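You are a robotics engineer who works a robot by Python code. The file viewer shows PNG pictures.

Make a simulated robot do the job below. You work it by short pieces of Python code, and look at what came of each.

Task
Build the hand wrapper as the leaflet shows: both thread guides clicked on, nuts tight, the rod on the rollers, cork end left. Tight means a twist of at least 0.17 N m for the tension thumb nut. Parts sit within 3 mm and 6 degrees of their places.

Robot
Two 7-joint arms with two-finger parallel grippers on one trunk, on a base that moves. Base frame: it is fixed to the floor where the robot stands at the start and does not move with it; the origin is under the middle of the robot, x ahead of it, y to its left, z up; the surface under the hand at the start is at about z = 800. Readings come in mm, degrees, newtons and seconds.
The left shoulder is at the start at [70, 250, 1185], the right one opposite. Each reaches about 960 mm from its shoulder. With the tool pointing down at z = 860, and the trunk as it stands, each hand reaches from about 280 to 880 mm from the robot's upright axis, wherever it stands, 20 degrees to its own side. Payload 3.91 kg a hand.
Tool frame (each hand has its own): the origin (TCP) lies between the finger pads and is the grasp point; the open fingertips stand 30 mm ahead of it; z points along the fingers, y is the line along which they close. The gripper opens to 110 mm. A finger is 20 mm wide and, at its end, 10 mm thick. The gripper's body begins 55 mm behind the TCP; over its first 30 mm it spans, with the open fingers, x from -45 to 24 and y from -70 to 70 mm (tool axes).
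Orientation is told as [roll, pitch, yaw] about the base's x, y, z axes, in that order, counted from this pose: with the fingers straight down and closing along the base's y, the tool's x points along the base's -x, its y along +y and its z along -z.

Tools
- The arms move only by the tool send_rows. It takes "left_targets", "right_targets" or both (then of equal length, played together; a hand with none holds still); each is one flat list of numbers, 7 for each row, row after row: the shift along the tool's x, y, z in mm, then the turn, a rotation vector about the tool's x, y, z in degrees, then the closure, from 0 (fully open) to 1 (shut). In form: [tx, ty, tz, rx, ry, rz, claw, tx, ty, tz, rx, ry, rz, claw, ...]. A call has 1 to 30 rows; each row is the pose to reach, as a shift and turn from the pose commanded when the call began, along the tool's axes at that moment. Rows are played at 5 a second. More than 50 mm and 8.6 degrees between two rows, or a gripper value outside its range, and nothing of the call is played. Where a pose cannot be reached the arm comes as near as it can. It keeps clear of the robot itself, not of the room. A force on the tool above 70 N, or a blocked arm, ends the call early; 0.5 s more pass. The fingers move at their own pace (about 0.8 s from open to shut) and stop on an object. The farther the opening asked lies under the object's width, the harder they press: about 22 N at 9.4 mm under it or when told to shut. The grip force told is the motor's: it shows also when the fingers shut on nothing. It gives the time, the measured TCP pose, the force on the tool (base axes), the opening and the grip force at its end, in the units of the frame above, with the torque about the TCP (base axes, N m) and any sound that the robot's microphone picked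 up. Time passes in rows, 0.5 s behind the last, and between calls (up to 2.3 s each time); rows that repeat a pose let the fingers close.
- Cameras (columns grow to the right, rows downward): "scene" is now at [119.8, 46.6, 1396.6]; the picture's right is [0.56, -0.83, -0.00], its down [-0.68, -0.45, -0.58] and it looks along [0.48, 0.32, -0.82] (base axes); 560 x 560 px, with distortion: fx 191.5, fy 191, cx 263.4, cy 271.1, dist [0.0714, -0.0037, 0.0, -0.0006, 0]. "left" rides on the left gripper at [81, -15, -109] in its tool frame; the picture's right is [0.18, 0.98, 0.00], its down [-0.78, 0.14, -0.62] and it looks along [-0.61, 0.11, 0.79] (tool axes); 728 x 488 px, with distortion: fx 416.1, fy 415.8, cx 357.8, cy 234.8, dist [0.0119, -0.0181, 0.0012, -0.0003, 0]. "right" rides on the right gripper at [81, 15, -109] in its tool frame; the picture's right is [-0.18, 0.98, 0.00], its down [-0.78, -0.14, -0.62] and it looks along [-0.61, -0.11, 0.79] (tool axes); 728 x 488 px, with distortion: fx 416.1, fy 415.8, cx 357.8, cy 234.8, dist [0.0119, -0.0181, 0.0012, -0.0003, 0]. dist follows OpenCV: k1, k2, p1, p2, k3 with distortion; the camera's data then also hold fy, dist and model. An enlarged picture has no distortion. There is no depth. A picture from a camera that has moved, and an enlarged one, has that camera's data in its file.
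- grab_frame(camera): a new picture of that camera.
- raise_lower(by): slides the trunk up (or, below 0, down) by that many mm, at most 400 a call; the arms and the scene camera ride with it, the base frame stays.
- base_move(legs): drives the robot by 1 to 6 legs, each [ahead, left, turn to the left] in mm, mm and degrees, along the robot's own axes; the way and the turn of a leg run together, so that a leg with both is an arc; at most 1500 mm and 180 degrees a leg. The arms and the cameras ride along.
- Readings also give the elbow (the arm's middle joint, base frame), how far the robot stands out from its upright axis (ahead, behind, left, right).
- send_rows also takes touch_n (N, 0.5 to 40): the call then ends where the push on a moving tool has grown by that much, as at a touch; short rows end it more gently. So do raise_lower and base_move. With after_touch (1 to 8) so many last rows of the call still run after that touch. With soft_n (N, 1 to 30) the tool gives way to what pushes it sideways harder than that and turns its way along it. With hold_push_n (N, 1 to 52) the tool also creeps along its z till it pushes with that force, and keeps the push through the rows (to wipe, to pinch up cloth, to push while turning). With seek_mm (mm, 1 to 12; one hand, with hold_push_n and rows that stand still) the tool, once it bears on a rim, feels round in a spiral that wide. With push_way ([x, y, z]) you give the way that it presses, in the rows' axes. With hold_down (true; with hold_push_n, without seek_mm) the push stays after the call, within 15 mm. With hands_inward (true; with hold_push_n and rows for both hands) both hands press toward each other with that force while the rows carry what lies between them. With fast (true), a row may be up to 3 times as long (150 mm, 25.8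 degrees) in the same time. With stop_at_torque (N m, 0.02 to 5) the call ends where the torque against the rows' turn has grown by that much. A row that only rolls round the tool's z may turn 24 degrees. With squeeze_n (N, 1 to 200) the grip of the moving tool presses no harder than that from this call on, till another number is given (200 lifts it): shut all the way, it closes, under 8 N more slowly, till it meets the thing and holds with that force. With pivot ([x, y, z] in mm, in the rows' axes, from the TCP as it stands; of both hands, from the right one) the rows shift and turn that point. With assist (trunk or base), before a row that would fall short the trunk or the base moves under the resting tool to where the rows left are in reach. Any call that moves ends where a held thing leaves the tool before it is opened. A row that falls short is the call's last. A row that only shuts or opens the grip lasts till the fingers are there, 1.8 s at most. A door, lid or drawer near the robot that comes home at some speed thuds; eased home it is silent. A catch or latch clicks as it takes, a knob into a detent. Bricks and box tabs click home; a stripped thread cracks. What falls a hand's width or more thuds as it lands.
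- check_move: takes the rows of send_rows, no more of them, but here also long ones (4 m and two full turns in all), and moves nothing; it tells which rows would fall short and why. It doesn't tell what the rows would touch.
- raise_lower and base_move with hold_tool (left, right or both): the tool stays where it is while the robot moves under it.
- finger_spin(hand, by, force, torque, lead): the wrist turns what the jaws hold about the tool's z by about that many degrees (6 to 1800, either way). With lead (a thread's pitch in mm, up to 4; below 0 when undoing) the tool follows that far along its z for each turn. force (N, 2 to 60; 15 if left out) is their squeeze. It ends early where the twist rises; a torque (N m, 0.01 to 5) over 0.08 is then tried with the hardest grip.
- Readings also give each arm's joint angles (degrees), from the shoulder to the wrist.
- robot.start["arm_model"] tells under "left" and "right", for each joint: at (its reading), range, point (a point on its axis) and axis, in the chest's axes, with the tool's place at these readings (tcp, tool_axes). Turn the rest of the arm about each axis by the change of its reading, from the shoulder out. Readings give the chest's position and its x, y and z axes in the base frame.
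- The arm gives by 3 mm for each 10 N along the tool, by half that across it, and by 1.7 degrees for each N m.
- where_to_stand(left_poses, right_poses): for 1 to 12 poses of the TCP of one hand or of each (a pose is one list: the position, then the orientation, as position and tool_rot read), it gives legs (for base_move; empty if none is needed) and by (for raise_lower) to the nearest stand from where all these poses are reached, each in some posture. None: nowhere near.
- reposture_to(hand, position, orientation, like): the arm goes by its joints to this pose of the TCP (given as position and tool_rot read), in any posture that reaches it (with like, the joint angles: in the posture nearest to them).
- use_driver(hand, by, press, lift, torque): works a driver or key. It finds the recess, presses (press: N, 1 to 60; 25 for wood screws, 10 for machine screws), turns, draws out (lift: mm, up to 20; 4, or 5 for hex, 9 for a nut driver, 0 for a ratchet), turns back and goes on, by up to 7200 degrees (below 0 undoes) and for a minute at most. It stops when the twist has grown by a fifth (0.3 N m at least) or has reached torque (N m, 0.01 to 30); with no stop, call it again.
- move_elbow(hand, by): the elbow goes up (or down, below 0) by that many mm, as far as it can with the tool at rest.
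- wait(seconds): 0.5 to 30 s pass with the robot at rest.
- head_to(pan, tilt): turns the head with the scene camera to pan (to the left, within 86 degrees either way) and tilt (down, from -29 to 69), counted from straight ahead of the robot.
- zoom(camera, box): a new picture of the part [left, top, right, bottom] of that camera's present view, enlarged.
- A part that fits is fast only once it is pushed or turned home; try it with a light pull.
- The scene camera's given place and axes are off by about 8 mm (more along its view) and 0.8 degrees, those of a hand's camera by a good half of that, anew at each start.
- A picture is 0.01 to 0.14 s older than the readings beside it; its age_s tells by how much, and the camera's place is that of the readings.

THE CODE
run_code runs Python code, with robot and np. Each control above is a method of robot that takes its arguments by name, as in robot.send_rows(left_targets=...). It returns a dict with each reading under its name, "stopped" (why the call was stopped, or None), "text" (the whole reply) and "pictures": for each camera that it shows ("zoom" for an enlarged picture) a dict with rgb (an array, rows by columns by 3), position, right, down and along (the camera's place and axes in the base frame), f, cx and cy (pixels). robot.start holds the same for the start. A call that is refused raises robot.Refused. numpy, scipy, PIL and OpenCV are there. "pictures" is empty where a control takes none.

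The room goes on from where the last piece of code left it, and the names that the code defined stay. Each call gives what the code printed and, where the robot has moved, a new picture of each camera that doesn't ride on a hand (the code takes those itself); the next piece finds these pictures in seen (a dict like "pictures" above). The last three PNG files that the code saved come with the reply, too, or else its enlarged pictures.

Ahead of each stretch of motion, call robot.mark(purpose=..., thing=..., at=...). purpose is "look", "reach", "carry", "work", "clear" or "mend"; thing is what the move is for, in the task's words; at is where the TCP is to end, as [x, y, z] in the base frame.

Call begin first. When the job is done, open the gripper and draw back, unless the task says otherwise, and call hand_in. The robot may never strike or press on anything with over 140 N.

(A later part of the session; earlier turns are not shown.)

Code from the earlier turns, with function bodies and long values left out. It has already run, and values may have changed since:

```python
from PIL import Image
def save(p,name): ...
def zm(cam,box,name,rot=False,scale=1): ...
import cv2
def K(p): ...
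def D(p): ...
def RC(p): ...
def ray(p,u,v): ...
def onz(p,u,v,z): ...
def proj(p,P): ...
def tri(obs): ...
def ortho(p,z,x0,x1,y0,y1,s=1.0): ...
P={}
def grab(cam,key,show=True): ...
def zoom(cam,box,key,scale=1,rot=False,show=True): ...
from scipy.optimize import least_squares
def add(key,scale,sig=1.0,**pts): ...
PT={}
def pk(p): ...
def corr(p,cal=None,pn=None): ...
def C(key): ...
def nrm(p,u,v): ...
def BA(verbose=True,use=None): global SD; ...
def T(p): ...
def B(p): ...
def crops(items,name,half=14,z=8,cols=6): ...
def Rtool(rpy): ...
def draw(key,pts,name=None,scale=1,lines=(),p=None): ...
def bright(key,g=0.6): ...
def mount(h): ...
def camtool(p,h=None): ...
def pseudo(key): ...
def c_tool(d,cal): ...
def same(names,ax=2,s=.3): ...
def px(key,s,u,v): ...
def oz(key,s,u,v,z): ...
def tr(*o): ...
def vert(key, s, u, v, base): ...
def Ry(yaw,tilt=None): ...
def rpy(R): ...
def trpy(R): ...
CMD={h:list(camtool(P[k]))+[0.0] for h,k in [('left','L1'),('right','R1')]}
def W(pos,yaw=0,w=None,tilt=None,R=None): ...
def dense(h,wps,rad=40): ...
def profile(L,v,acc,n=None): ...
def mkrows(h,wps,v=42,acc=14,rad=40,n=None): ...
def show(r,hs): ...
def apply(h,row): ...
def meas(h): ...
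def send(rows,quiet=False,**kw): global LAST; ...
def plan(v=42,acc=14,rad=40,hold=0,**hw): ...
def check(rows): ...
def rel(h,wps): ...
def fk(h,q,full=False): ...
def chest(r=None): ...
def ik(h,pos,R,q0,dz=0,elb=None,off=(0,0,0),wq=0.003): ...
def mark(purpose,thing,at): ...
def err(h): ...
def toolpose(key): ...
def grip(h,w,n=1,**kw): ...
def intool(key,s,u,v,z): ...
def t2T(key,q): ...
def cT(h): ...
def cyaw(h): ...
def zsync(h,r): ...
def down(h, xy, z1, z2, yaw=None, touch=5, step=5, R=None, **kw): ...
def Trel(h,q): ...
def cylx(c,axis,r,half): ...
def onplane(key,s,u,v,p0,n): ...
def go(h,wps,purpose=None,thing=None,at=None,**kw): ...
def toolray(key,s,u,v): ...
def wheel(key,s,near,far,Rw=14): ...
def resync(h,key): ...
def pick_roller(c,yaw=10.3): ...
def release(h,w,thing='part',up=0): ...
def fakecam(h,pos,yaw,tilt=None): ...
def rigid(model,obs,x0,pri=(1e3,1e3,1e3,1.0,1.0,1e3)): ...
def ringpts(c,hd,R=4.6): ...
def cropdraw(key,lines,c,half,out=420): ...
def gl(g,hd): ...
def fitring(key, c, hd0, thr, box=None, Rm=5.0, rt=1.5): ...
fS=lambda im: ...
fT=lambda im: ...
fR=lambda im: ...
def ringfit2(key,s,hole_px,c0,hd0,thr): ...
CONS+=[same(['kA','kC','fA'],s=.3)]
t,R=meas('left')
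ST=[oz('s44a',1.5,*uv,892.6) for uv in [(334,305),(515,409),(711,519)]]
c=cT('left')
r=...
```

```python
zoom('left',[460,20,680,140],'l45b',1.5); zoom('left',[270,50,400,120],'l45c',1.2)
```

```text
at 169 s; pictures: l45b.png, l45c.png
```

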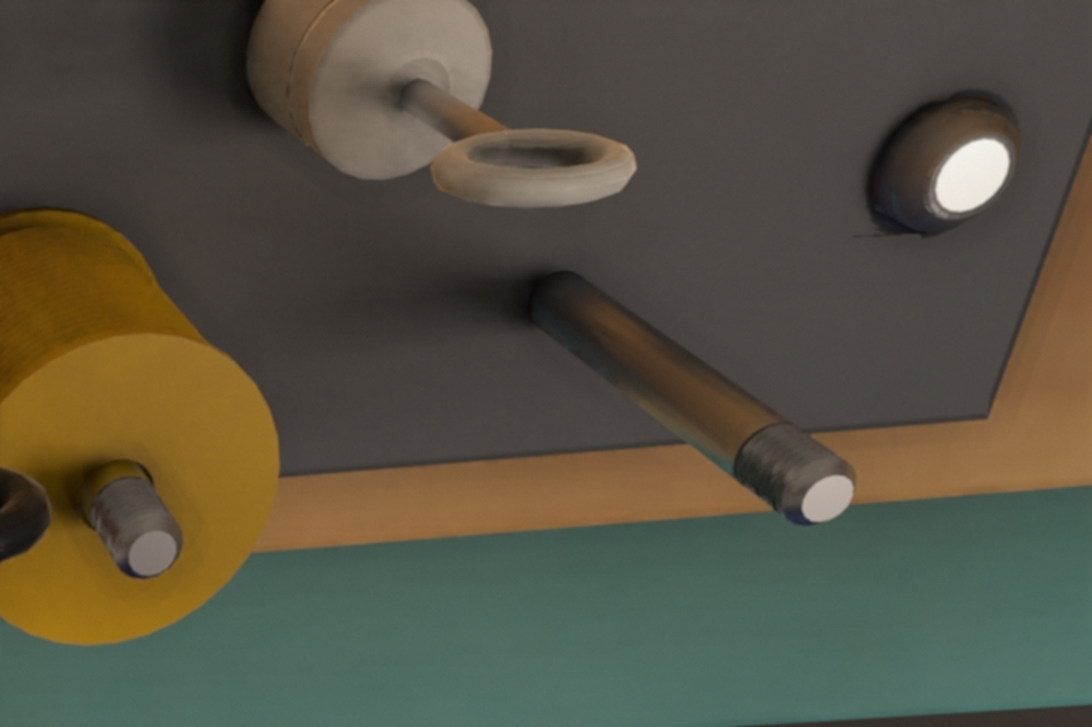

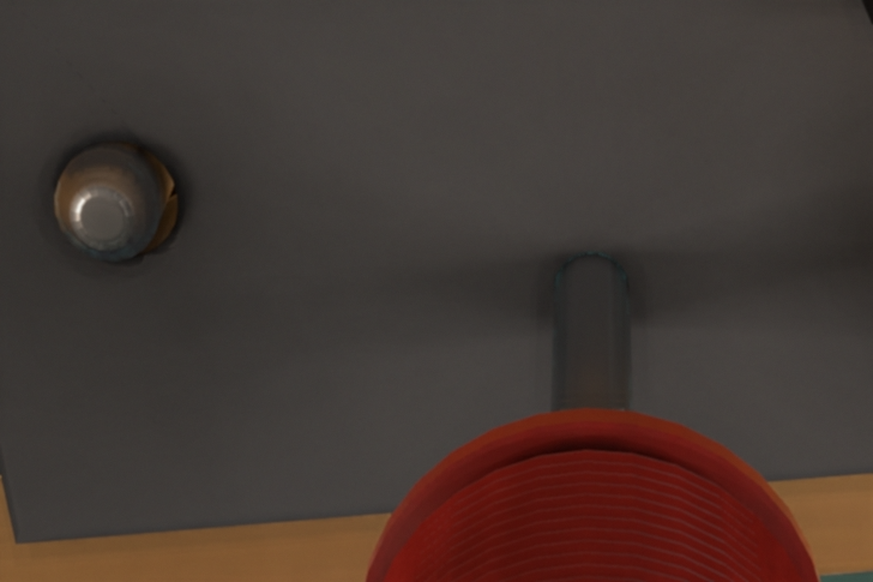

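```python
for z in [67,68,69,70]:
    b,a=intool('l45b',1.5,152,553,z),intool('l45b',1.5,828,498,z); d=(b-a)/np.linalg.norm(b-a)
    f=intool('l45c',1.2,592,252,z+56); o=toolray('l45c',1.2,592,252)[0]; w=(f-o)[:2]; w/=np.linalg.norm(w)
    print(z,np.linalg.norm(a-b).round(2),b+d*56,'foot',f[:2]+3*w)
for z in [18.5,19.2,20]:
    print(z,intool('l45a',1.5,538,500,z),intool('l45a',1.5,540,101,z+40),np.linalg.norm(intool('l45a',1.5,540,323,z)-intool('l45a',1.5,536,658,z)).round(2))
```

```text
67 56.24 [ 1.47  0.17 67.  ] foot [1.43 0.3 ]
68 56.58 [ 1.13  0.57 68.  ] foot [1.12 0.36]
69 56.91 [ 0.78  0.97 69.  ] foot [0.81 0.42]
70 57.24 [ 0.43  1.38 70.  ] foot [0.49 0.48]
18.5 [ 0.82  0.03 18.5 ] [15.82 -2.32 58.5 ] 29.02
19.2 [ 0.39  0.11 19.2 ] [15.56 -2.27 59.2 ] 29.19
20 [-0.1  0.2 20. ] [15.27 -2.21 60.  ] 29.38
at 169 s; pictures: none, as the robot has not moved
```

```python
resync('left','L45')
g=Trel('left',[0.2,0.25,0])
r=down('left',g[:2],955,893,touch=8,step=5)
grab('left','L46'); zoom('scene',[300,290,400,390],'s46a',1.5)
```

```text
resync by [-0.9   0.66  0.69] PN None
left pos [364.5 -18.7 943.3] rot [  0.   -0.2 165. ] cmd [364.7 -19.6 893. ] F [ 0.1  0.9 -0.9] M [-0.02  0.04 -0.01] w 27.4 22.1 J [ 82  16 -92 124  82 -91 -87] elb [ 457  341 1128]
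t 170.5 stopped: stopped in row 6 (left hand): the force on the tool changed by as much as was asked; the commanded pose now lies on the row's line, as far along as the tool got chest z 1182.5 {"left joints allow a turn about the tool's z of": [80.0, -260.0], 'stopped in row 6 (left hand)': "the force on the tool changed by as much as was asked; the commanded pose now lies on the row's line, as far along as the tool got"}
  camTCP [364.9 -20.6 942.3] [  0.02  -0.08 164.85]
at 171 s; pictures: scene, L46.png, s46a.png
```

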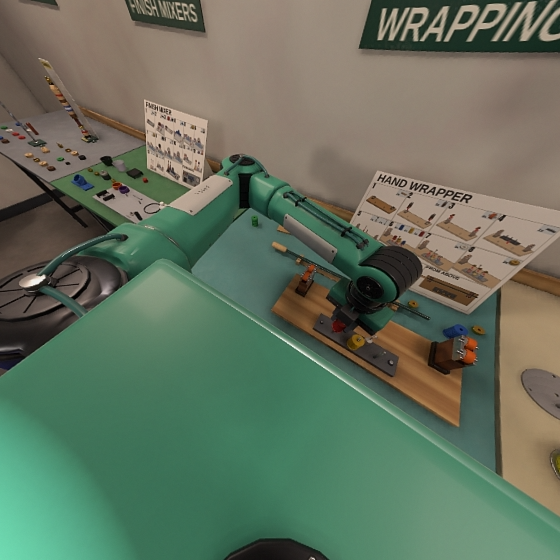

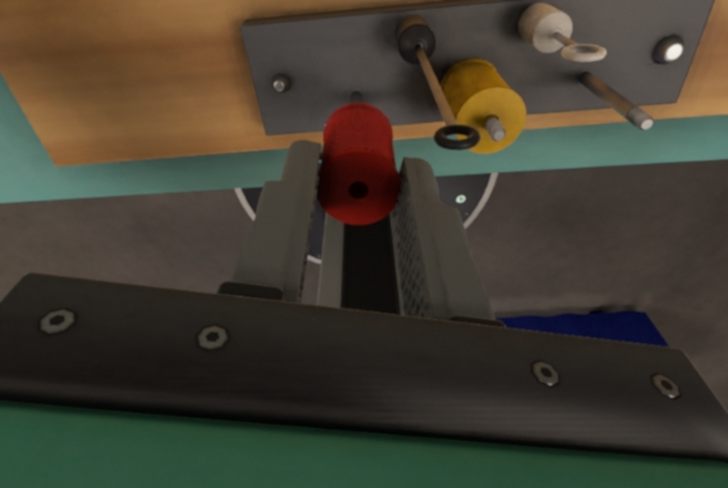

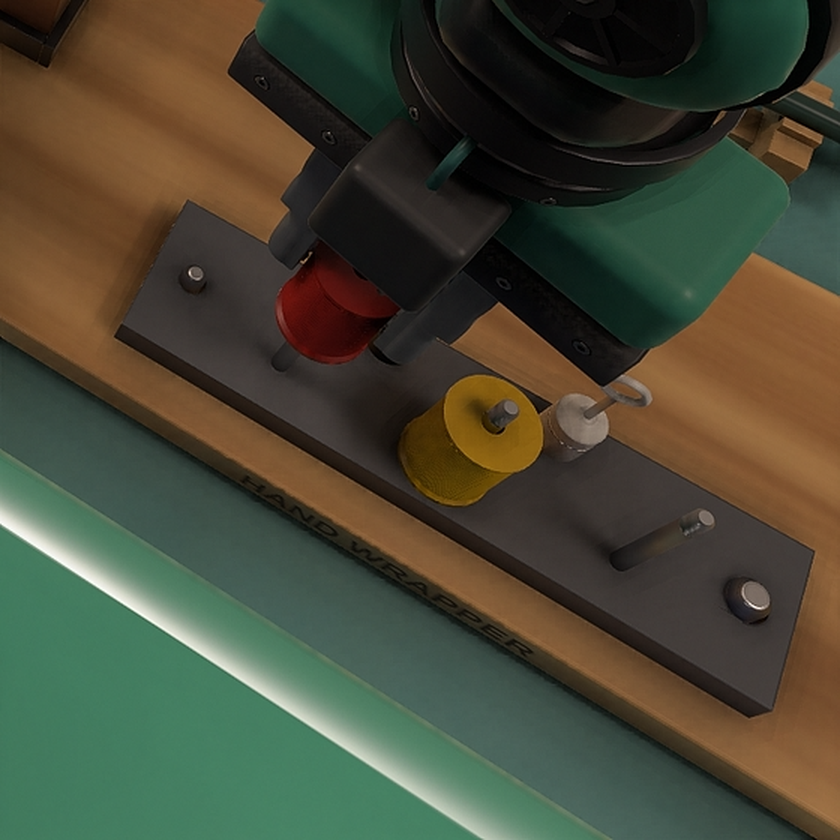

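```python
zoom('left',[280,80,440,240],'l46a',1.5); zoom('left',[470,30,690,150],'l46b',1.5)
```

```text
at 171 s; pictures: l46a.png, l46b.png
```

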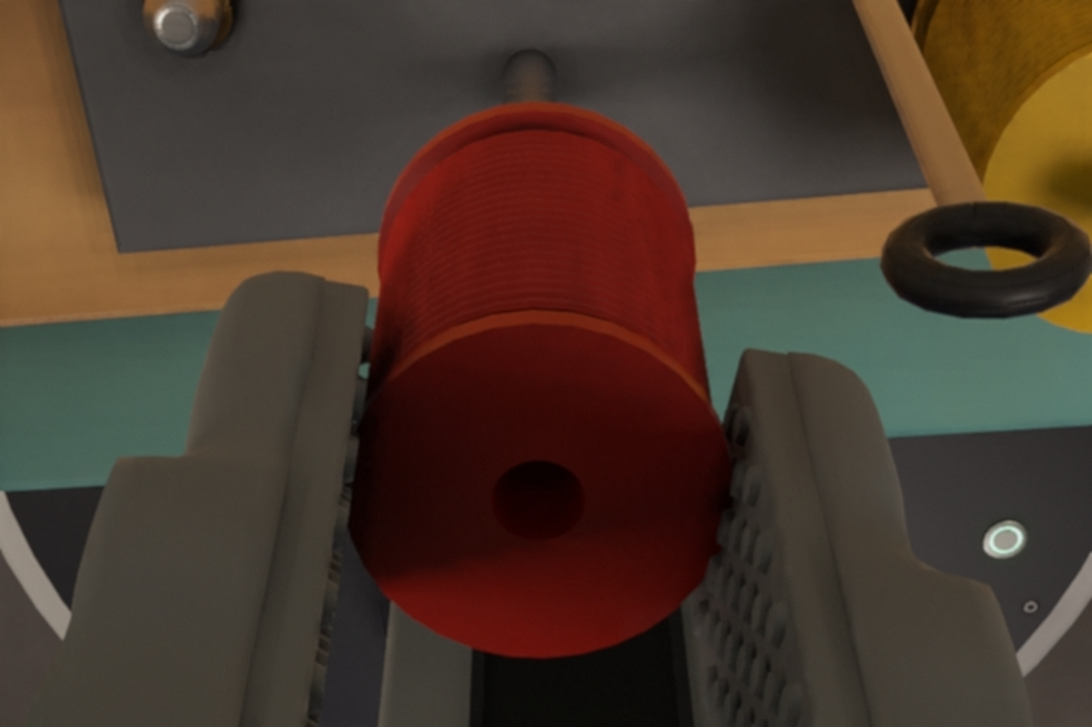

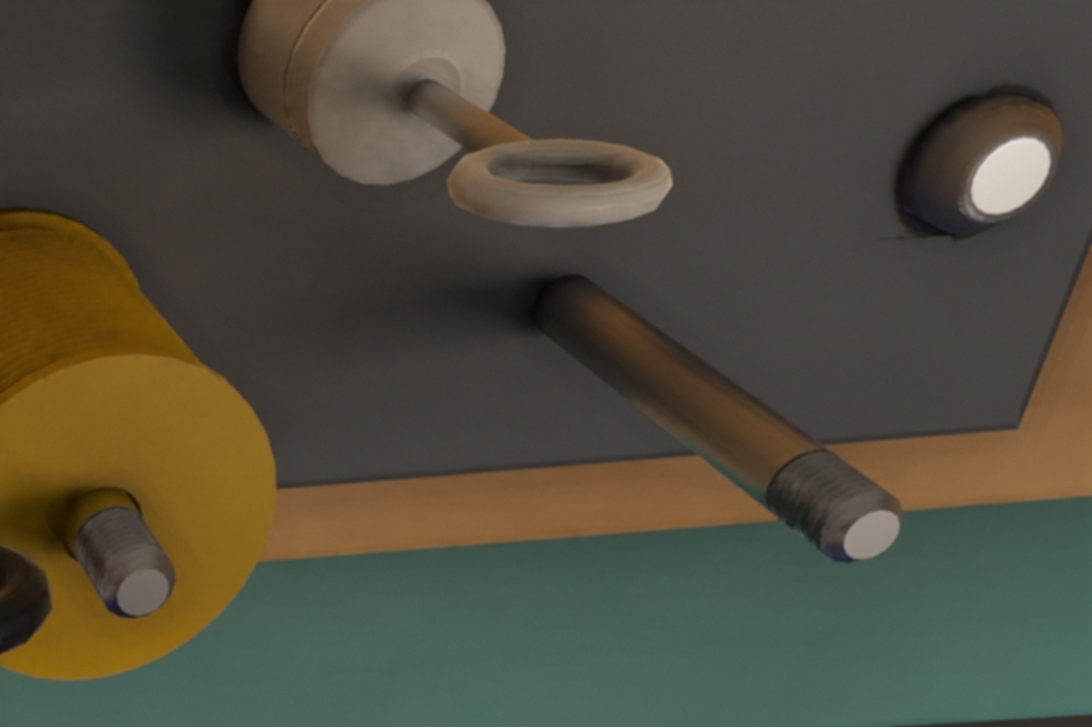

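```python
for z in [49,50,51]:
    b,a=intool('l46b',1.5,143,592,z),intool('l46b',1.5,872,534,z); d=(b-a)/np.linalg.norm(b-a)
    f=intool('l46a',1.5,530,49,z+56); o=toolray('l46a',1.5,530,49)[0]; w=(f-o)[:2]; w/=np.linalg.norm(w)
    print(z,np.linalg.norm(a-b).round(2),b+d*56,'foot',f[:2]+3*w)
z=18.8; print(intool('l46a',1.5,538,500,z),intool('l46a',1.5,538,101,z+40),(intool('l46a',1.5,378,255,z+40)+intool('l46a',1.5,695,255,z+40))/2)
```

```text
49 55.6 [ 1.38 -1.27 49.  ] foot [ 1.32 -0.61]
50 55.97 [ 0.99 -0.83 50.  ] foot [ 0.98 -0.55]
51 56.34 [ 0.6  -0.39 51.  ] foot [ 0.64 -0.49]
[ 0.64  0.06 18.8 ] [15.68 -2.47 58.8 ] [ 1.69 -0.1  58.8 ]
at 171 s; pictures: none, as the robot has not moved
```

```python
g=Trel('left',[-0.1,-0.7,0]); c=cT('left')
r=down('left',g[:2],c[2]-0.5,893,touch=8,step=5)
grab('left','L47'); zoom('scene',[300,290,400,390],'s47a',1.5)
```

```text
left pos [364.7 -18.3 943.2] rot [  0.   -0.3 165. ] cmd [364.8 -18.9 893. ] F [-0.4 -0.   0. ] M [ 0.01  0.01 -0.01] w 27.4 22.2 J [ 82  16 -92 124  82 -91 -87] elb [ 457  341 1128]
t 171.5 stopped: stopped in row 2 (left hand): the force on the tool changed by as much as was asked; the commanded pose now lies on the row's line, as far along as the tool got chest z 1182.5 {"left joints allow a turn about the tool's z of": [80.0, -260.0], 'stopped in row 2 (left hand)': "the force on the tool changed by as much as was asked; the commanded pose now lies on the row's line, as far along as the tool got"}
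  camTCP [365.  -20.3 942.3] [  0.01  -0.11 164.86]
at 171 s; pictures: scene, L47.png, s47a.png
```

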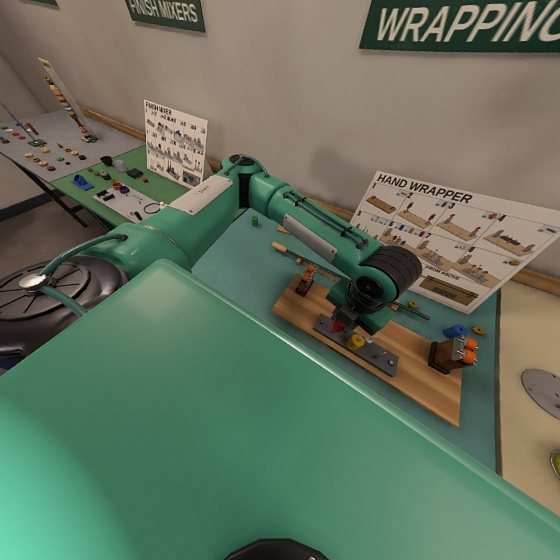

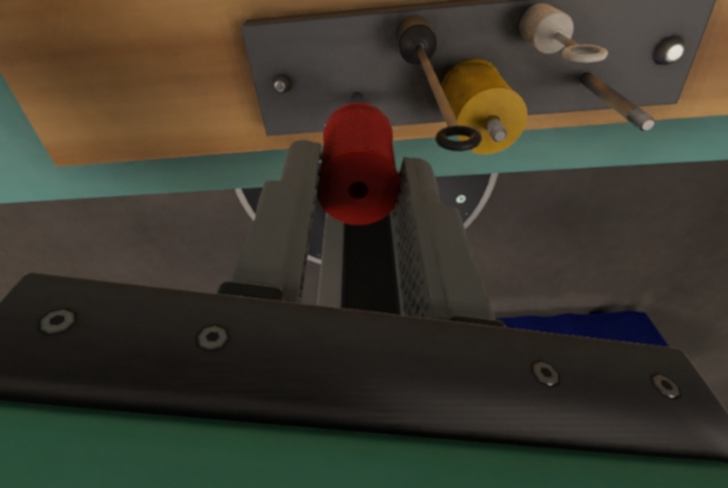

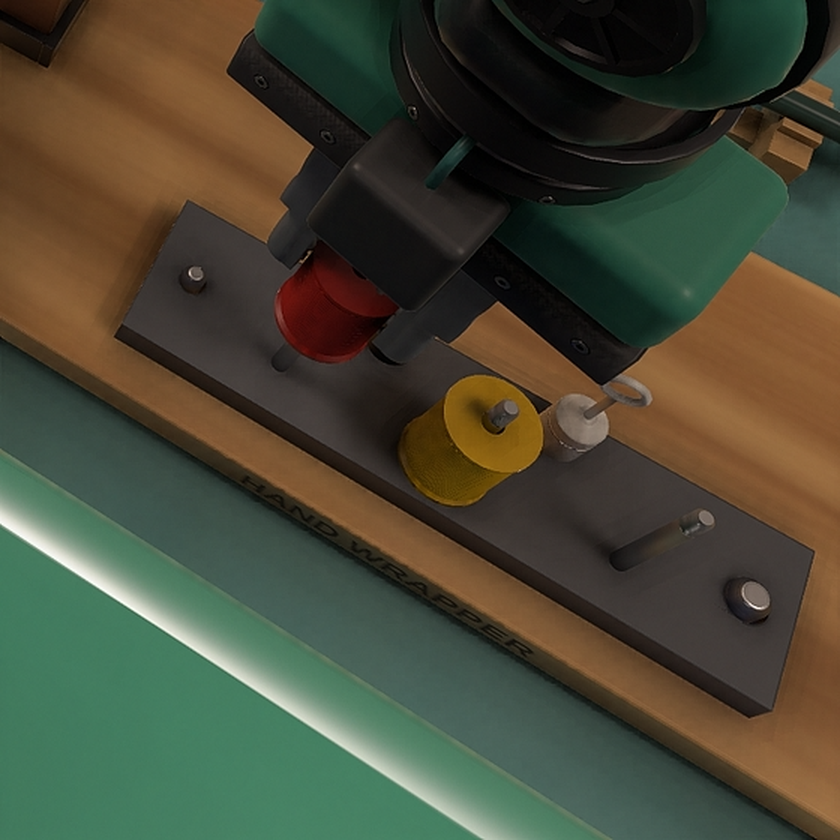

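```python
zoom('left',[280,80,440,240],'l47a',1.5); zoom('left',[470,30,690,150],'l47b',1.5)
```

```text
at 171 s; pictures: l47a.png, l47b.png
```

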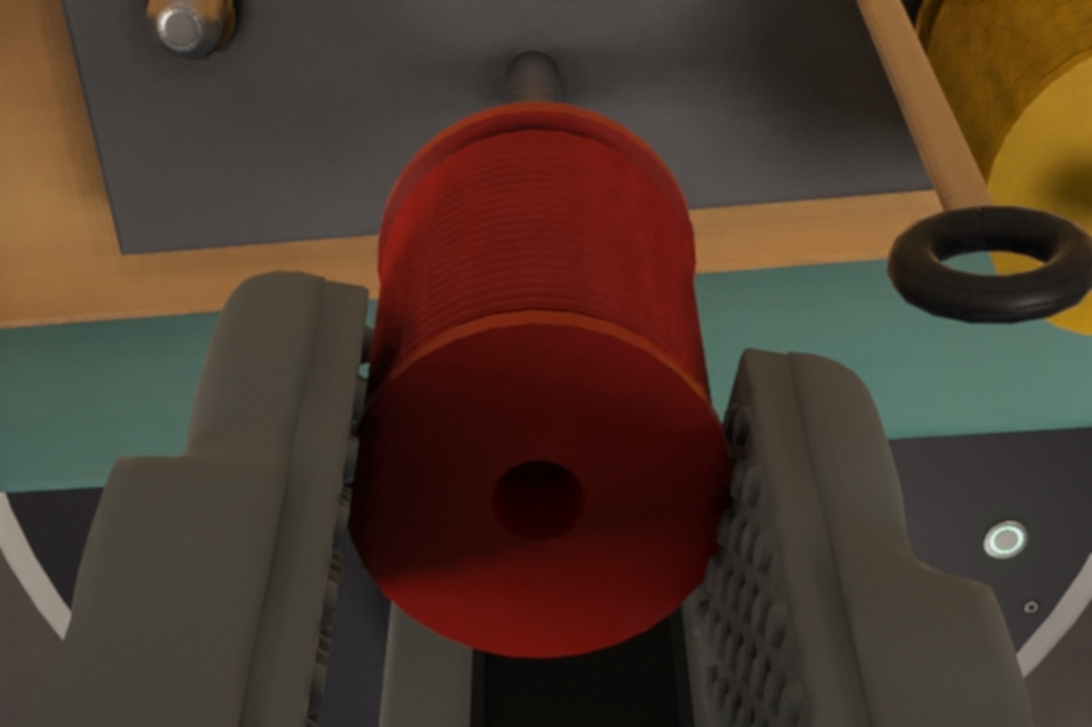

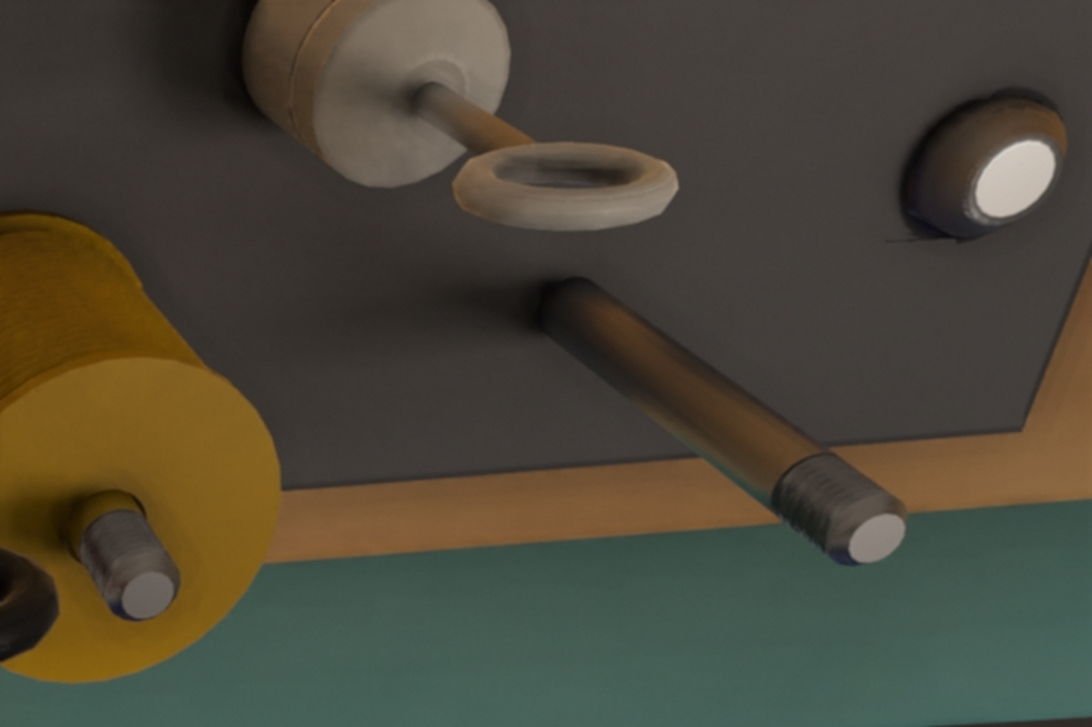

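```python
for z in [49,50,51]:
    b,a=intool('l47b',1.5,148,596,z),intool('l47b',1.5,877,538,z); d=(b-a)/np.linalg.norm(b-a)
    f=intool('l47a',1.5,533.5,51,z+56); o=toolray('l47a',1.5,533.5,51)[0]; w=(f-o)[:2]; w/=np.linalg.norm(w)
    print(z,np.linalg.norm(a-b).round(2),b+d*56,'foot',f[:2]+3*w)
def circfit(key,s,pts,r=None,z0=20):
    def f(x):
        q=np.array([intool(key,s,u,v,x[2]) for u,v in pts]); return np.hypot(q[:,0]-x[0],q[:,1]-x[1])-r
    sol=least_squares(f,[0,0,z0]); return np.round(sol.x,2),np.round(np.abs(sol.fun).max(),2)
def edgepts(key,mask,cen,rng,angs):
    im=np.asarray(P[key]['rgb']).astype(np.float32); m=mask(im).astype(np.float32); out=[]
    from scipy.ndimage import map_coordinates
    for a in angs:
        rr=np.arange(rng[0],rng[1],0.1); xs=cen[0]+rr*np.sin(np.radians(a)); ys=cen[1]-rr*np.cos(np.radians(a))
        v=map_coordinates(m,[ys,xs],order=1); g=np.abs(np.gradient(cv2.GaussianBlur(v[None],(0,0),8)[0])); i=np.argmax(g); out.append((xs[i],ys[i]))
    return out
redm=lambda im:np.clip((im[...,0]/(im.sum(2)+1)-0.35)/0.4,0,1)
bot=edgepts('l47a',redm,(537/1.5,258/1.5),(95,115),np.linspace(-85,85,15))
top=edgepts('l47a',redm,(538/1.5,488/1.5),(100,135),np.linspace(135,225,9))
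for z in [57.5,58.2,58.8,59.5]:
    q=np.array([intool('l47a',1,u,v,z) for u,v in bot]); s=least_squares(lambda x:np.hypot(q[:,0]-x[0],q[:,1]-x[1])-x[2],[0,0,14]); print(z,s.x,np.abs(s.fun).max())
```

```text
49 55.67 [ 1.12 -0.76 49.  ] foot [ 1.18 -0.18]
50 56.04 [ 0.73 -0.31 50.  ] foot [ 0.84 -0.12]
51 56.41 [ 0.34  0.13 51.  ] foot [ 0.5  -0.06]
57.5 [ 2.2  -0.28 14.09] 0.07381494493475493
58.2 [ 1.89 -0.23 14.15] 0.07414029548304768
58.8 [ 1.61 -0.18 14.21] 0.07441916197925913
59.5 [ 1.3  -0.12 14.27] 0.07474450884960504
at 171 s; pictures: none, as the robot has not moved
```

```python
def shift_down(h,dx,dy,depth,touch=8,step=4,**kw):
    zs=list(np.arange(1.5,depth,step))+[depth]; c=CMD[h][2]
    r=send({h:np.array([[dx,dy,-0.3,0,0,0,c]]*2+[[dx,dy,z,0,0,0,c] for z in zs])},touch_n=touch,**kw)
    if r['stopped']: zsync(h,r)
    return r
r=shift_down('left',-0.65,-0.05,cT('left')[2]-893,step=5)
grab('left','L48'); zoom('scene',[300,290,400,390],'s48a',1.5)
```

```text
left pos [363.7 -17.1 895.7] rot [  0.   -0.2 165. ] cmd [364.2 -18.7 893. ] F [-0.7 -0.4 -0.5] M [-0.    0.02 -0.01] w 27.4 21.8 J [ 78  16 -96 123  76 -89 -88] elb [ 451  344 1103]
t 174.8 stopped: stopped in row 13 (left hand): the force on the tool changed by as much as was asked; the commanded pose now lies on the row's line, as far along as the tool got chest z 1182.6 {"left joints allow a turn about the tool's z of": [80.0, -270.0], 'stopped in row 13 (left hand)': "the force on the tool changed by as much as was asked; the commanded pose now lies on the row's line, as far along as the tool got"}
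  camTCP [364.3 -18.7 897.3] [  0.06  -0.13 164.96]
at 175 s; pictures: scene, L48.png, s48a.png
```

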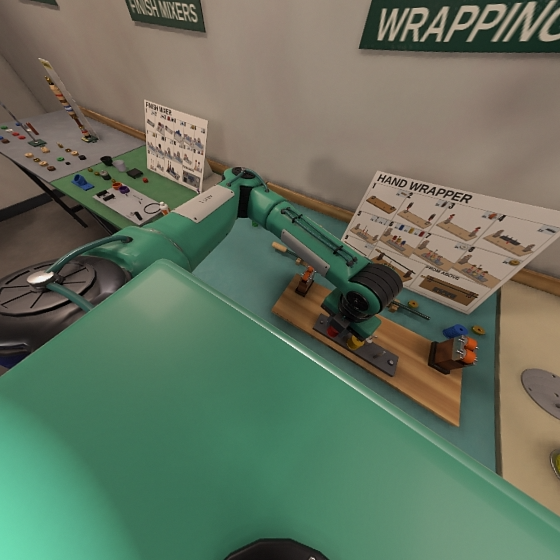

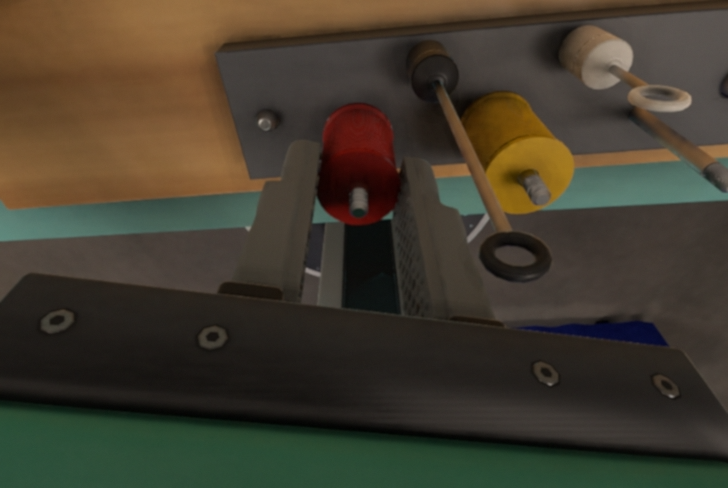

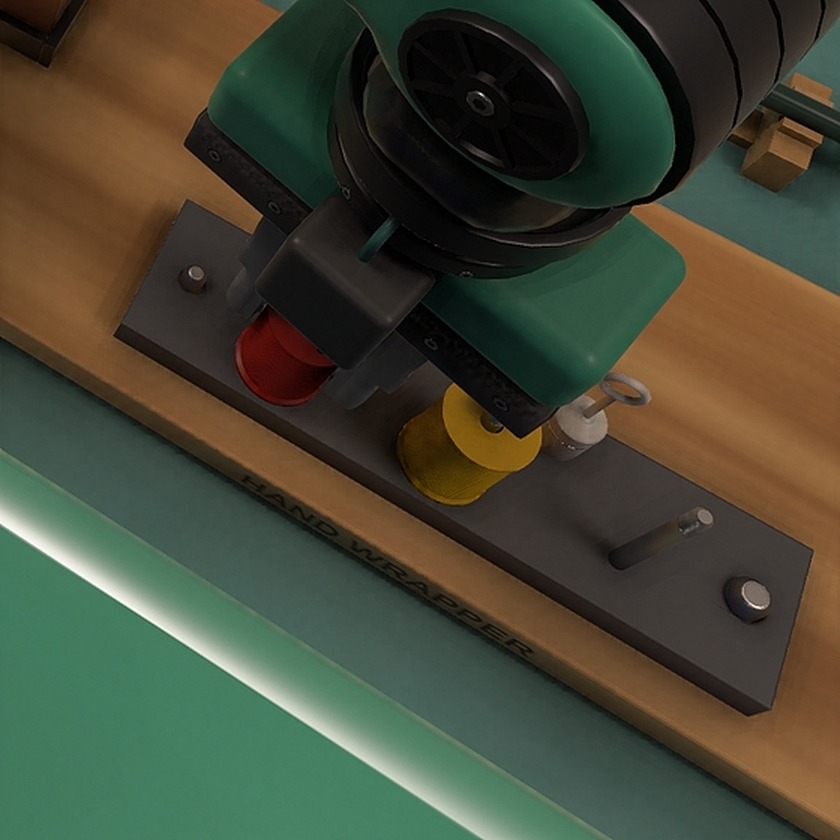

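```python
release('left',40,'red spool')
for h in ['left','right']:
    t,R=meas(h); print(h,T(t),cT(h),trpy(R)); CMD[h][0]=(0.5*(CMD[h][0]+t) if h=='left' else t)
c=cT('left'); w1=T(PT['w1']); print(w1)
rows=plan(left=[W([c[0],c[1],1020],-195,40),W([w1[0],w1[1],990],-170,36),W([w1[0],w1[1],885],-170,36)],right=[W([565.4,-294.8,1000],0,42),W([565.4,-294.8,893],0,42)],rad=[25,55])
k=check(rows); print(len(rows['left']),k); assert 'every row' in k
mark('reach','blue spool',[565.4,-294.8,861])
r=send(rows)
grab('right','R49'); zoom('right',[290,70,430,200],'r49a',1.2)
zoom('scene',[300,290,400,390],'s49a',1.5)
```

```text
left [363.79 -18.65 896.89] [364.19 -18.71 896.54] [  0.01  -0.2  164.97]
right [ 506.38 -489.5  1091.5 ] [ 510. -490. 1090.] [-0.05 -0.21 -9.97]
[703.8  314.44 821.29]
19 every row is in reach
left pos [702.8 314.3 883.4] rot [  -0.2    0.  -170.2] cmd [703.8 314.4 885. ] F [ 0.6 -0.3  0. ] M [0.01 0.02 0.02] w 36.5 0.0 J [  79   41  -87   74   83  -84 -137] elb [ 379  497 1121]
right pos [ 567.7 -295.7  894.2] rot [ 0.1 -0.3 -0.2] cmd [ 565.4 -294.8  893. ] F [ 0.2 -0.2 -0.2] M [-0.01  0.02 -0.01] w 42.9 0.1 J [  81   55  -93  104  -98   81 -129] elb [ 313 -564 1145]
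t 179.8 stopped: None chest z 1180.6 {"left joints allow a turn about the tool's z of": [30.0, -310.0], "right joints allow a turn about the tool's z of": [300.0, -40.0]}
  camTCP [704.2 313.6 884.6] [  -0.21   -0.1  -170.35]
  camTCP [ 567.1 -294.7  894.8] [-0.06 -0.3   0.01]
at 180 s; pictures: scene, R49.png, r49a.png, s49a.png
```

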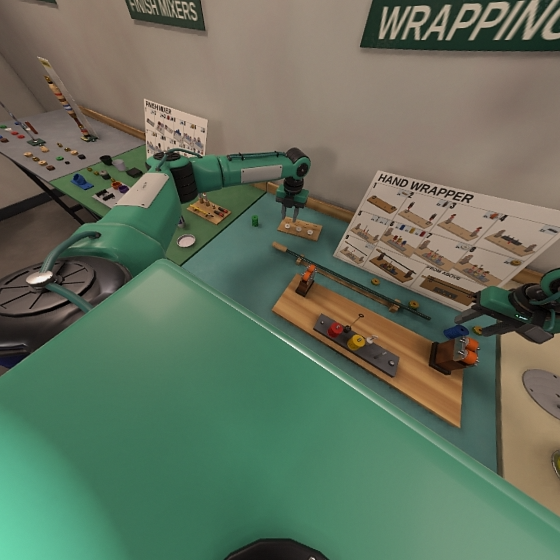

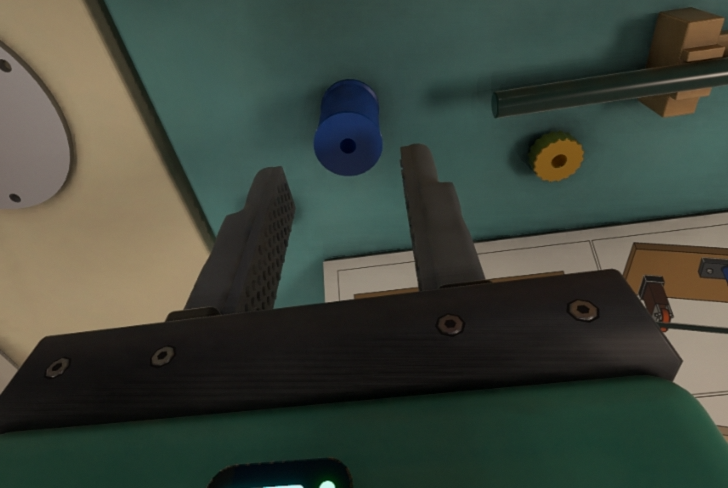

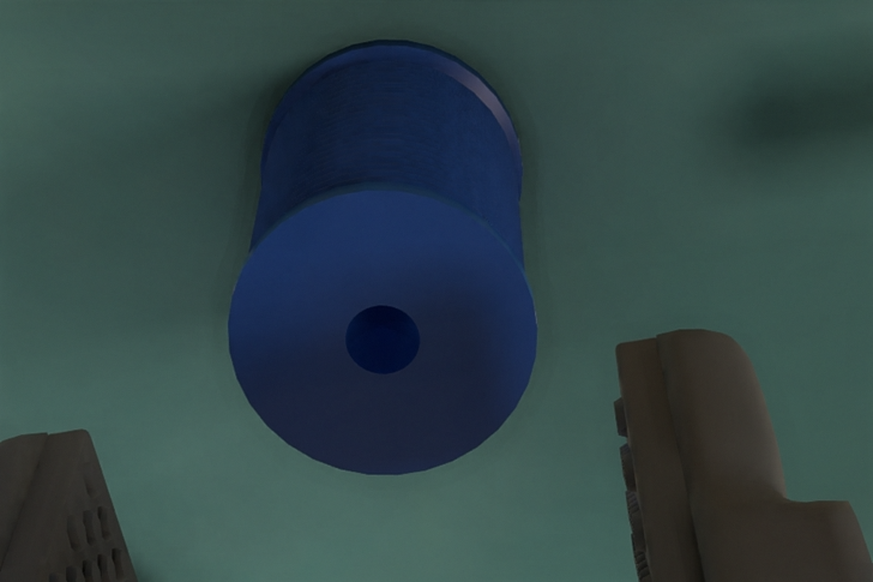

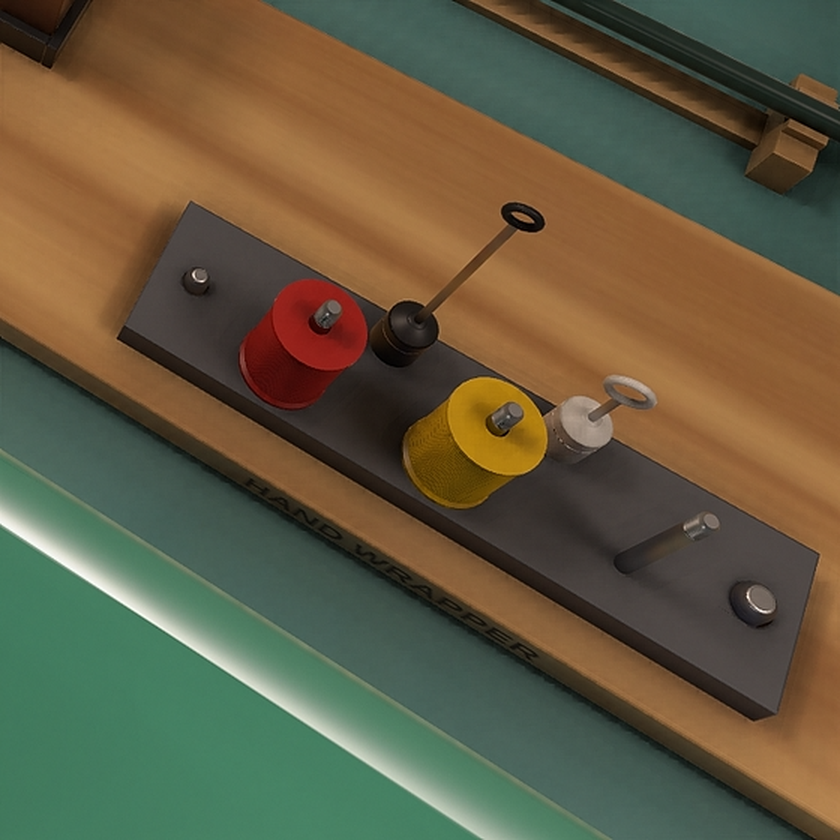

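```python
add('r49a',1.2,2,blu=(383,339)); add('R49',1,0.5,n2=(559,161))
add('s49a',1.5,0.8,dL=(199,275),dR=(761,599),sLNRb=(50,68))
names=BA()
ST=[oz('s49a',1.5,*uv,892.6) for uv in [(333,306),(514,411),(710,521)]]; print(np.array(ST))
resync('right','R49'); c=T(PT['blu']); print(cT('right'),c)
r=go('right',[W([c[0],c[1],875],0,40),W([c[0],c[1],861],0,40)],v=15,acc=8,rad=8)
r=grip('right',0); assert 27<r['right_grip_width']<29.5
c=cT('right')
rows=plan(right=[W([c[0],c[1],1015],0),W([365.2,-131.2,1015],0),W([365.2,-131.2,960],0)],rad=[45,35],v=40,acc=11)
print(check(rows))
```

```text
scene [-0.19 -0.46  0.36 -0.57  8.   -0.31] -0.0 +- [0.06 0.06 0.05 0.71 0.85 1.02]
left [-0.17  0.    0.29 -0.01  0.55  9.82] 0.0004 +- [0.06 0.04 0.04 0.21 0.59 0.78]
right [ 0.06 -0.31 -0.36  5.33  1.1   1.37] 0.0 +- [0.11 0.09 0.07 0.53 0.7  0.88]
rms 0.59 pose noise rms [0.04 0.05 0.04 0.4  0.4  0.34]
  out l11a trFL [ 3.11 -0.68]
  out L36 n2 [2.93 1.12]
  out l44a red [-2.85  0.73]
  out L44 w1 [ 2.83 -0.51]
[[ 366.2   -19.08  892.6 ]
 [ 365.3   -75.14  892.6 ]
 [ 365.42 -131.04  892.6 ]]
resync by [ 1.72 -0.19  1.52] PN [ 0.01 -0.04 -0.03 -0.23 -0.11  0.3 ]
[ 567.12 -294.99  894.52] [ 564.99 -294.52  842.13]
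right pos [ 564.6 -293.4  859.1] rot [ 0.1 -0.2 -0.2] cmd [ 565.  -294.5  861. ] F [-0.4 -0.4  0.5] M [ 0.03 -0.    0.01] w 40.1 0.1 J [  78   54  -94  103 -100   78 -129] elb [ 318 -562 1131]
t 181.0 stopped: None chest z 1180.6 {"right joints allow a turn about the tool's z of": [300.0, -40.0]}
  camTCP [ 564.4 -293.8  860.5] [ 0.08 -0.17 -0.03]
right pos [ 564.8 -294.   859.2] rot [ 0.2 -0.1 -0.1] cmd [ 565.  -294.5  861. ] F [ 0.1 -0.  -0.3] M [ 0.04 -0.03  0.02] w 27.9 22.3 J [  78   54  -94  103 -100   78 -129] elb [ 318 -562 1131]
t 181.6 stopped: None chest z 1180.6 {"right joints allow a turn about the tool's z of": [300.0, -40.0]}
  camTCP [ 564.6 -294.4  860.6] [ 0.11 -0.11 -0.04]
every row is in reach
at 182 s; pictures: scene
```

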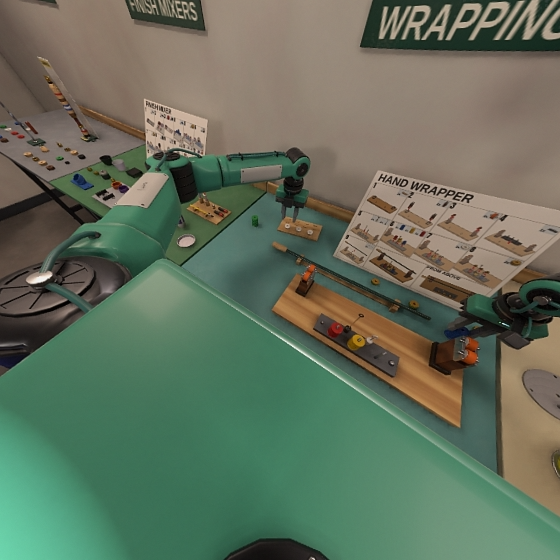

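```python
mark('carry','blue spool',[365.3,-131.1,896])
r=send(rows)
grab('right','R50'); zoom('right',[270,60,430,240],'r50a',1.5)
zoom('scene',[300,290,400,390],'s50a',1.5)
```

```text
right pos [ 364.7 -131.5  956.7] rot [ 0.2 -0.1 -0.1] cmd [ 365.2 -131.2  960. ] F [-0.   0.2  0.7] M [0.04 0.02 0.03] w 27.9 21.7 J [ 86  42 -92 138 -96  89 -84] elb [ 376 -503 1156]
t 185.5 stopped: None chest z 1179.1 {"right joints allow a turn about the tool's z of": [260.0, -80.0]}
  camTCP [ 364.8 -132.4  958.2] [ 0.06 -0.16 -0.  ]
at 186 s; pictures: scene, R50.png, r50a.png, s50a.png
```

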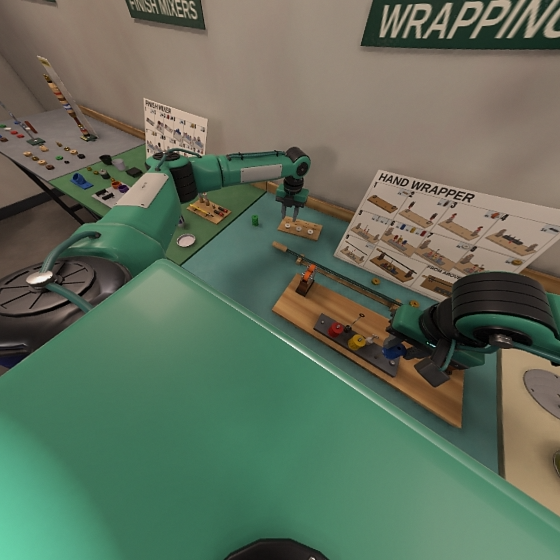

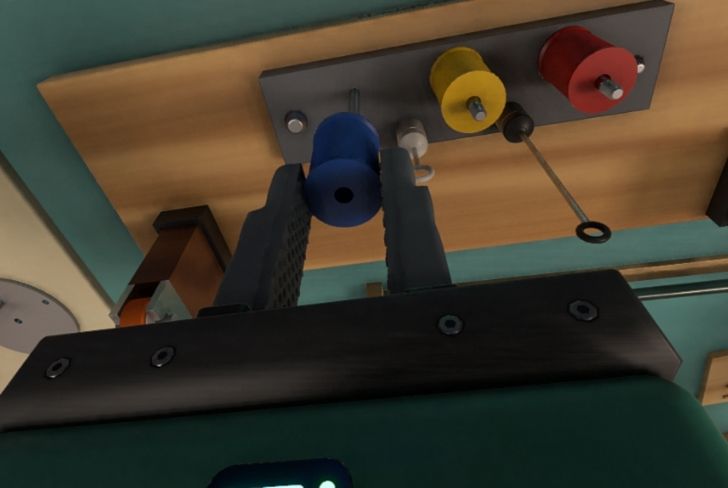

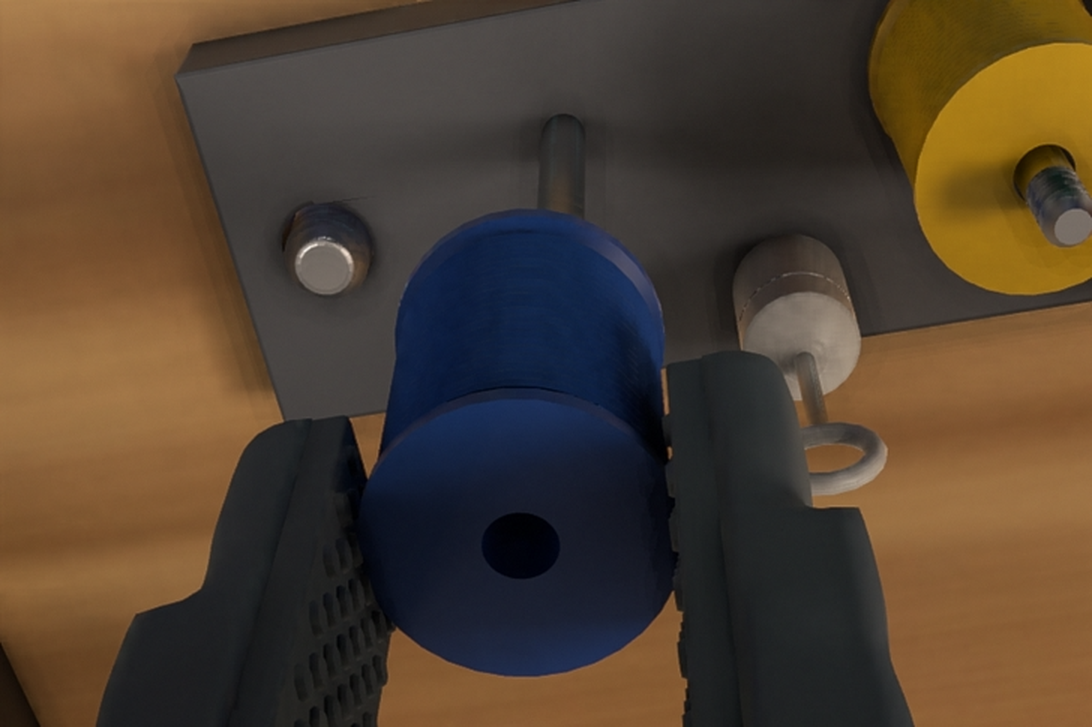

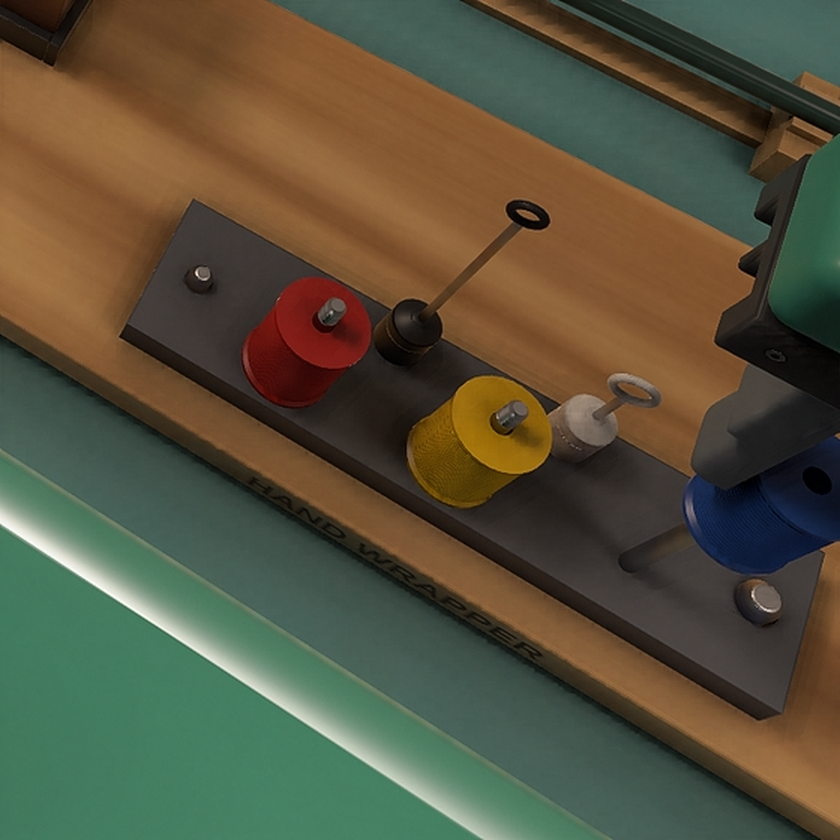

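```python
zoom('right',[540,30,680,130],'r50b',1.2)
add('r50a',1.5,1.5,mB=(1073,227),dR=(323,266),bsp=(521,545))
add('s50a',1.5,0.8,mB=(519,409),mC=(337,304),dL=(203,272),dR=(766,598),sLNRb=(54,65),bsp=(817,480),mT=(528,214))
add('s49a',1.5,0.8,mB=(514,411),mC=(333,306),mT=(523,217))
add('R50',1,0.5,mC=(617,93),mT=(594,232))
CONS+=[same(['mB','mC','fA'],s=.3)]
names=BA()
for n in ['mB','mC','mT','bsp']: print(n,T(PT[n]))
resync('right','R50'); t,R=toolpose('R50'); print(cT('right'),trpy(R),'bore top',R.T@(PT['bsp']-t),'studA',R.T@(2*PT['mB']-PT['mC']-t))
def foot(key,s,u,v,z,r=3):
    f=intool(key,s,u,v,z); o=toolray(key,s,u,v)[0]; w=(f-o)[:2]; w/=np.linalg.norm(w); return f[:2]+r*w
print('foot',foot('r50a',1.5,564,113,cT('right')[2]-836.6))
blum=lambda im:np.clip((im[...,2]/(im.sum(2)+1)-0.35)/0.3,0,1)
bot=edgepts('r50a',blum,(531/1.5,338/1.5),(75,98),np.linspace(-85,20,12))
def circ(key,pts,z):
    q=np.array([intool(key,1,u,v,z) for u,v in pts]); s=least_squares(lambda x:np.hypot(q[:,0]-x[0],q[:,1]-x[1])-x[2],[0,0,14]); return np.round(s.x,2),np.abs(s.fun).max().round(2)
for z in [18,18.5,19]: print(z,intool('r50a',1.5,521,545,z),foot('r50a',1.5,533,209,z+40,14.2),circ('r50a',bot,z+40))
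```

```text
scene [-0.19 -0.45  0.35 -0.78  8.11 -0.16] -0.0001 +- [0.06 0.06 0.05 0.69 0.83 1.02]
left [-0.17 -0.    0.29 -0.    0.5   9.89] 0.0004 +- [0.06 0.04 0.04 0.21 0.58 0.78]
right [ 0.09 -0.3  -0.34  5.23  1.34  1.63] -0.0 +- [0.1  0.09 0.07 0.5  0.68 0.87]
rms 0.59 pose noise rms [0.04 0.05 0.04 0.39 0.4  0.34]
  out l11a trFL [ 3.11 -0.67]
  out L36 n2 [3.12 1.12]
  out l44a red [-2.87  0.71]
  out L44 w1 [ 2.83 -0.5 ]
mB [365.29 -74.87 892.9 ]
mC [365.49 -18.85 892.9 ]
mT [391.7  -47.05 947.83]
bsp [ 365.24 -133.27  940.49]
resync by [ 0.05 -1.47 -1.71] PN [-0.02 -0.01  0.03 -0.12  0.37  0.23]
[ 365.25 -132.67  958.29] [ 0.06 -0.18 -0.03] bore top [ 0.07 -0.62 17.8 ] studA [ 0.37  1.7  65.4 ]
foot [0.09 1.63]
18 [-0.01 -0.64 18.  ] [ 1.01 -1.58] (array([-0.86, -0.34, 15.48]), np.float64(0.38))
18.5 [-0.31 -0.72 18.5 ] [ 0.82 -1.64] (array([-1.1 , -0.4 , 15.53]), np.float64(0.38))
19 [-0.62 -0.79 19.  ] [ 0.63 -1.69] (array([-1.33, -0.46, 15.57]), np.float64(0.38))
at 186 s; pictures: r50b.png
```

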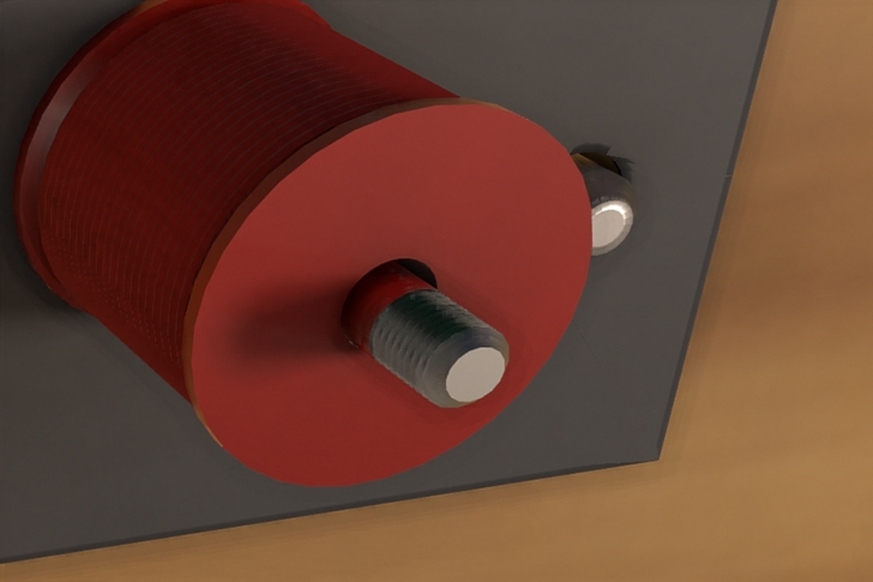

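```python
lum=lambda im:np.clip((im[...,0]-im[...,2])/40+0.5,-1,1.2)
bot=edgepts('r50a',lambda im:im[...,0],(531/1.5,338/1.5),(78,96),np.linspace(-80,25,12))
bot2=edgepts('r50a',lambda im:im[...,2]-im[...,0],(531/1.5,338/1.5),(80,96),np.linspace(35,85,6))
for z in [57.8,58.5]: print(circ('r50a',bot+bot2,z),circ('r50a',bot,z))
q=bright('r50a'); im=cv2.resize(q['rgb'],None,fx=3,fy=3,interpolation=cv2.INTER_CUBIC)
for u,v in bot+bot2: cv2.circle(im,(int(u*3+1),int(v*3+1)),2,(255,0,255),-1)
Image.fromarray(im[380:800,720:1400]).save('t1.png')
```

```text
(array([ 0.98, -0.76, 14.15]), np.float64(0.33)) (array([ 0.73, -0.67, 14.38]), np.float64(0.31))
(array([ 0.66, -0.85, 14.21]), np.float64(0.33)) (array([ 0.41, -0.75, 14.44]), np.float64(0.31))
at 186 s; pictures: t1.png
```

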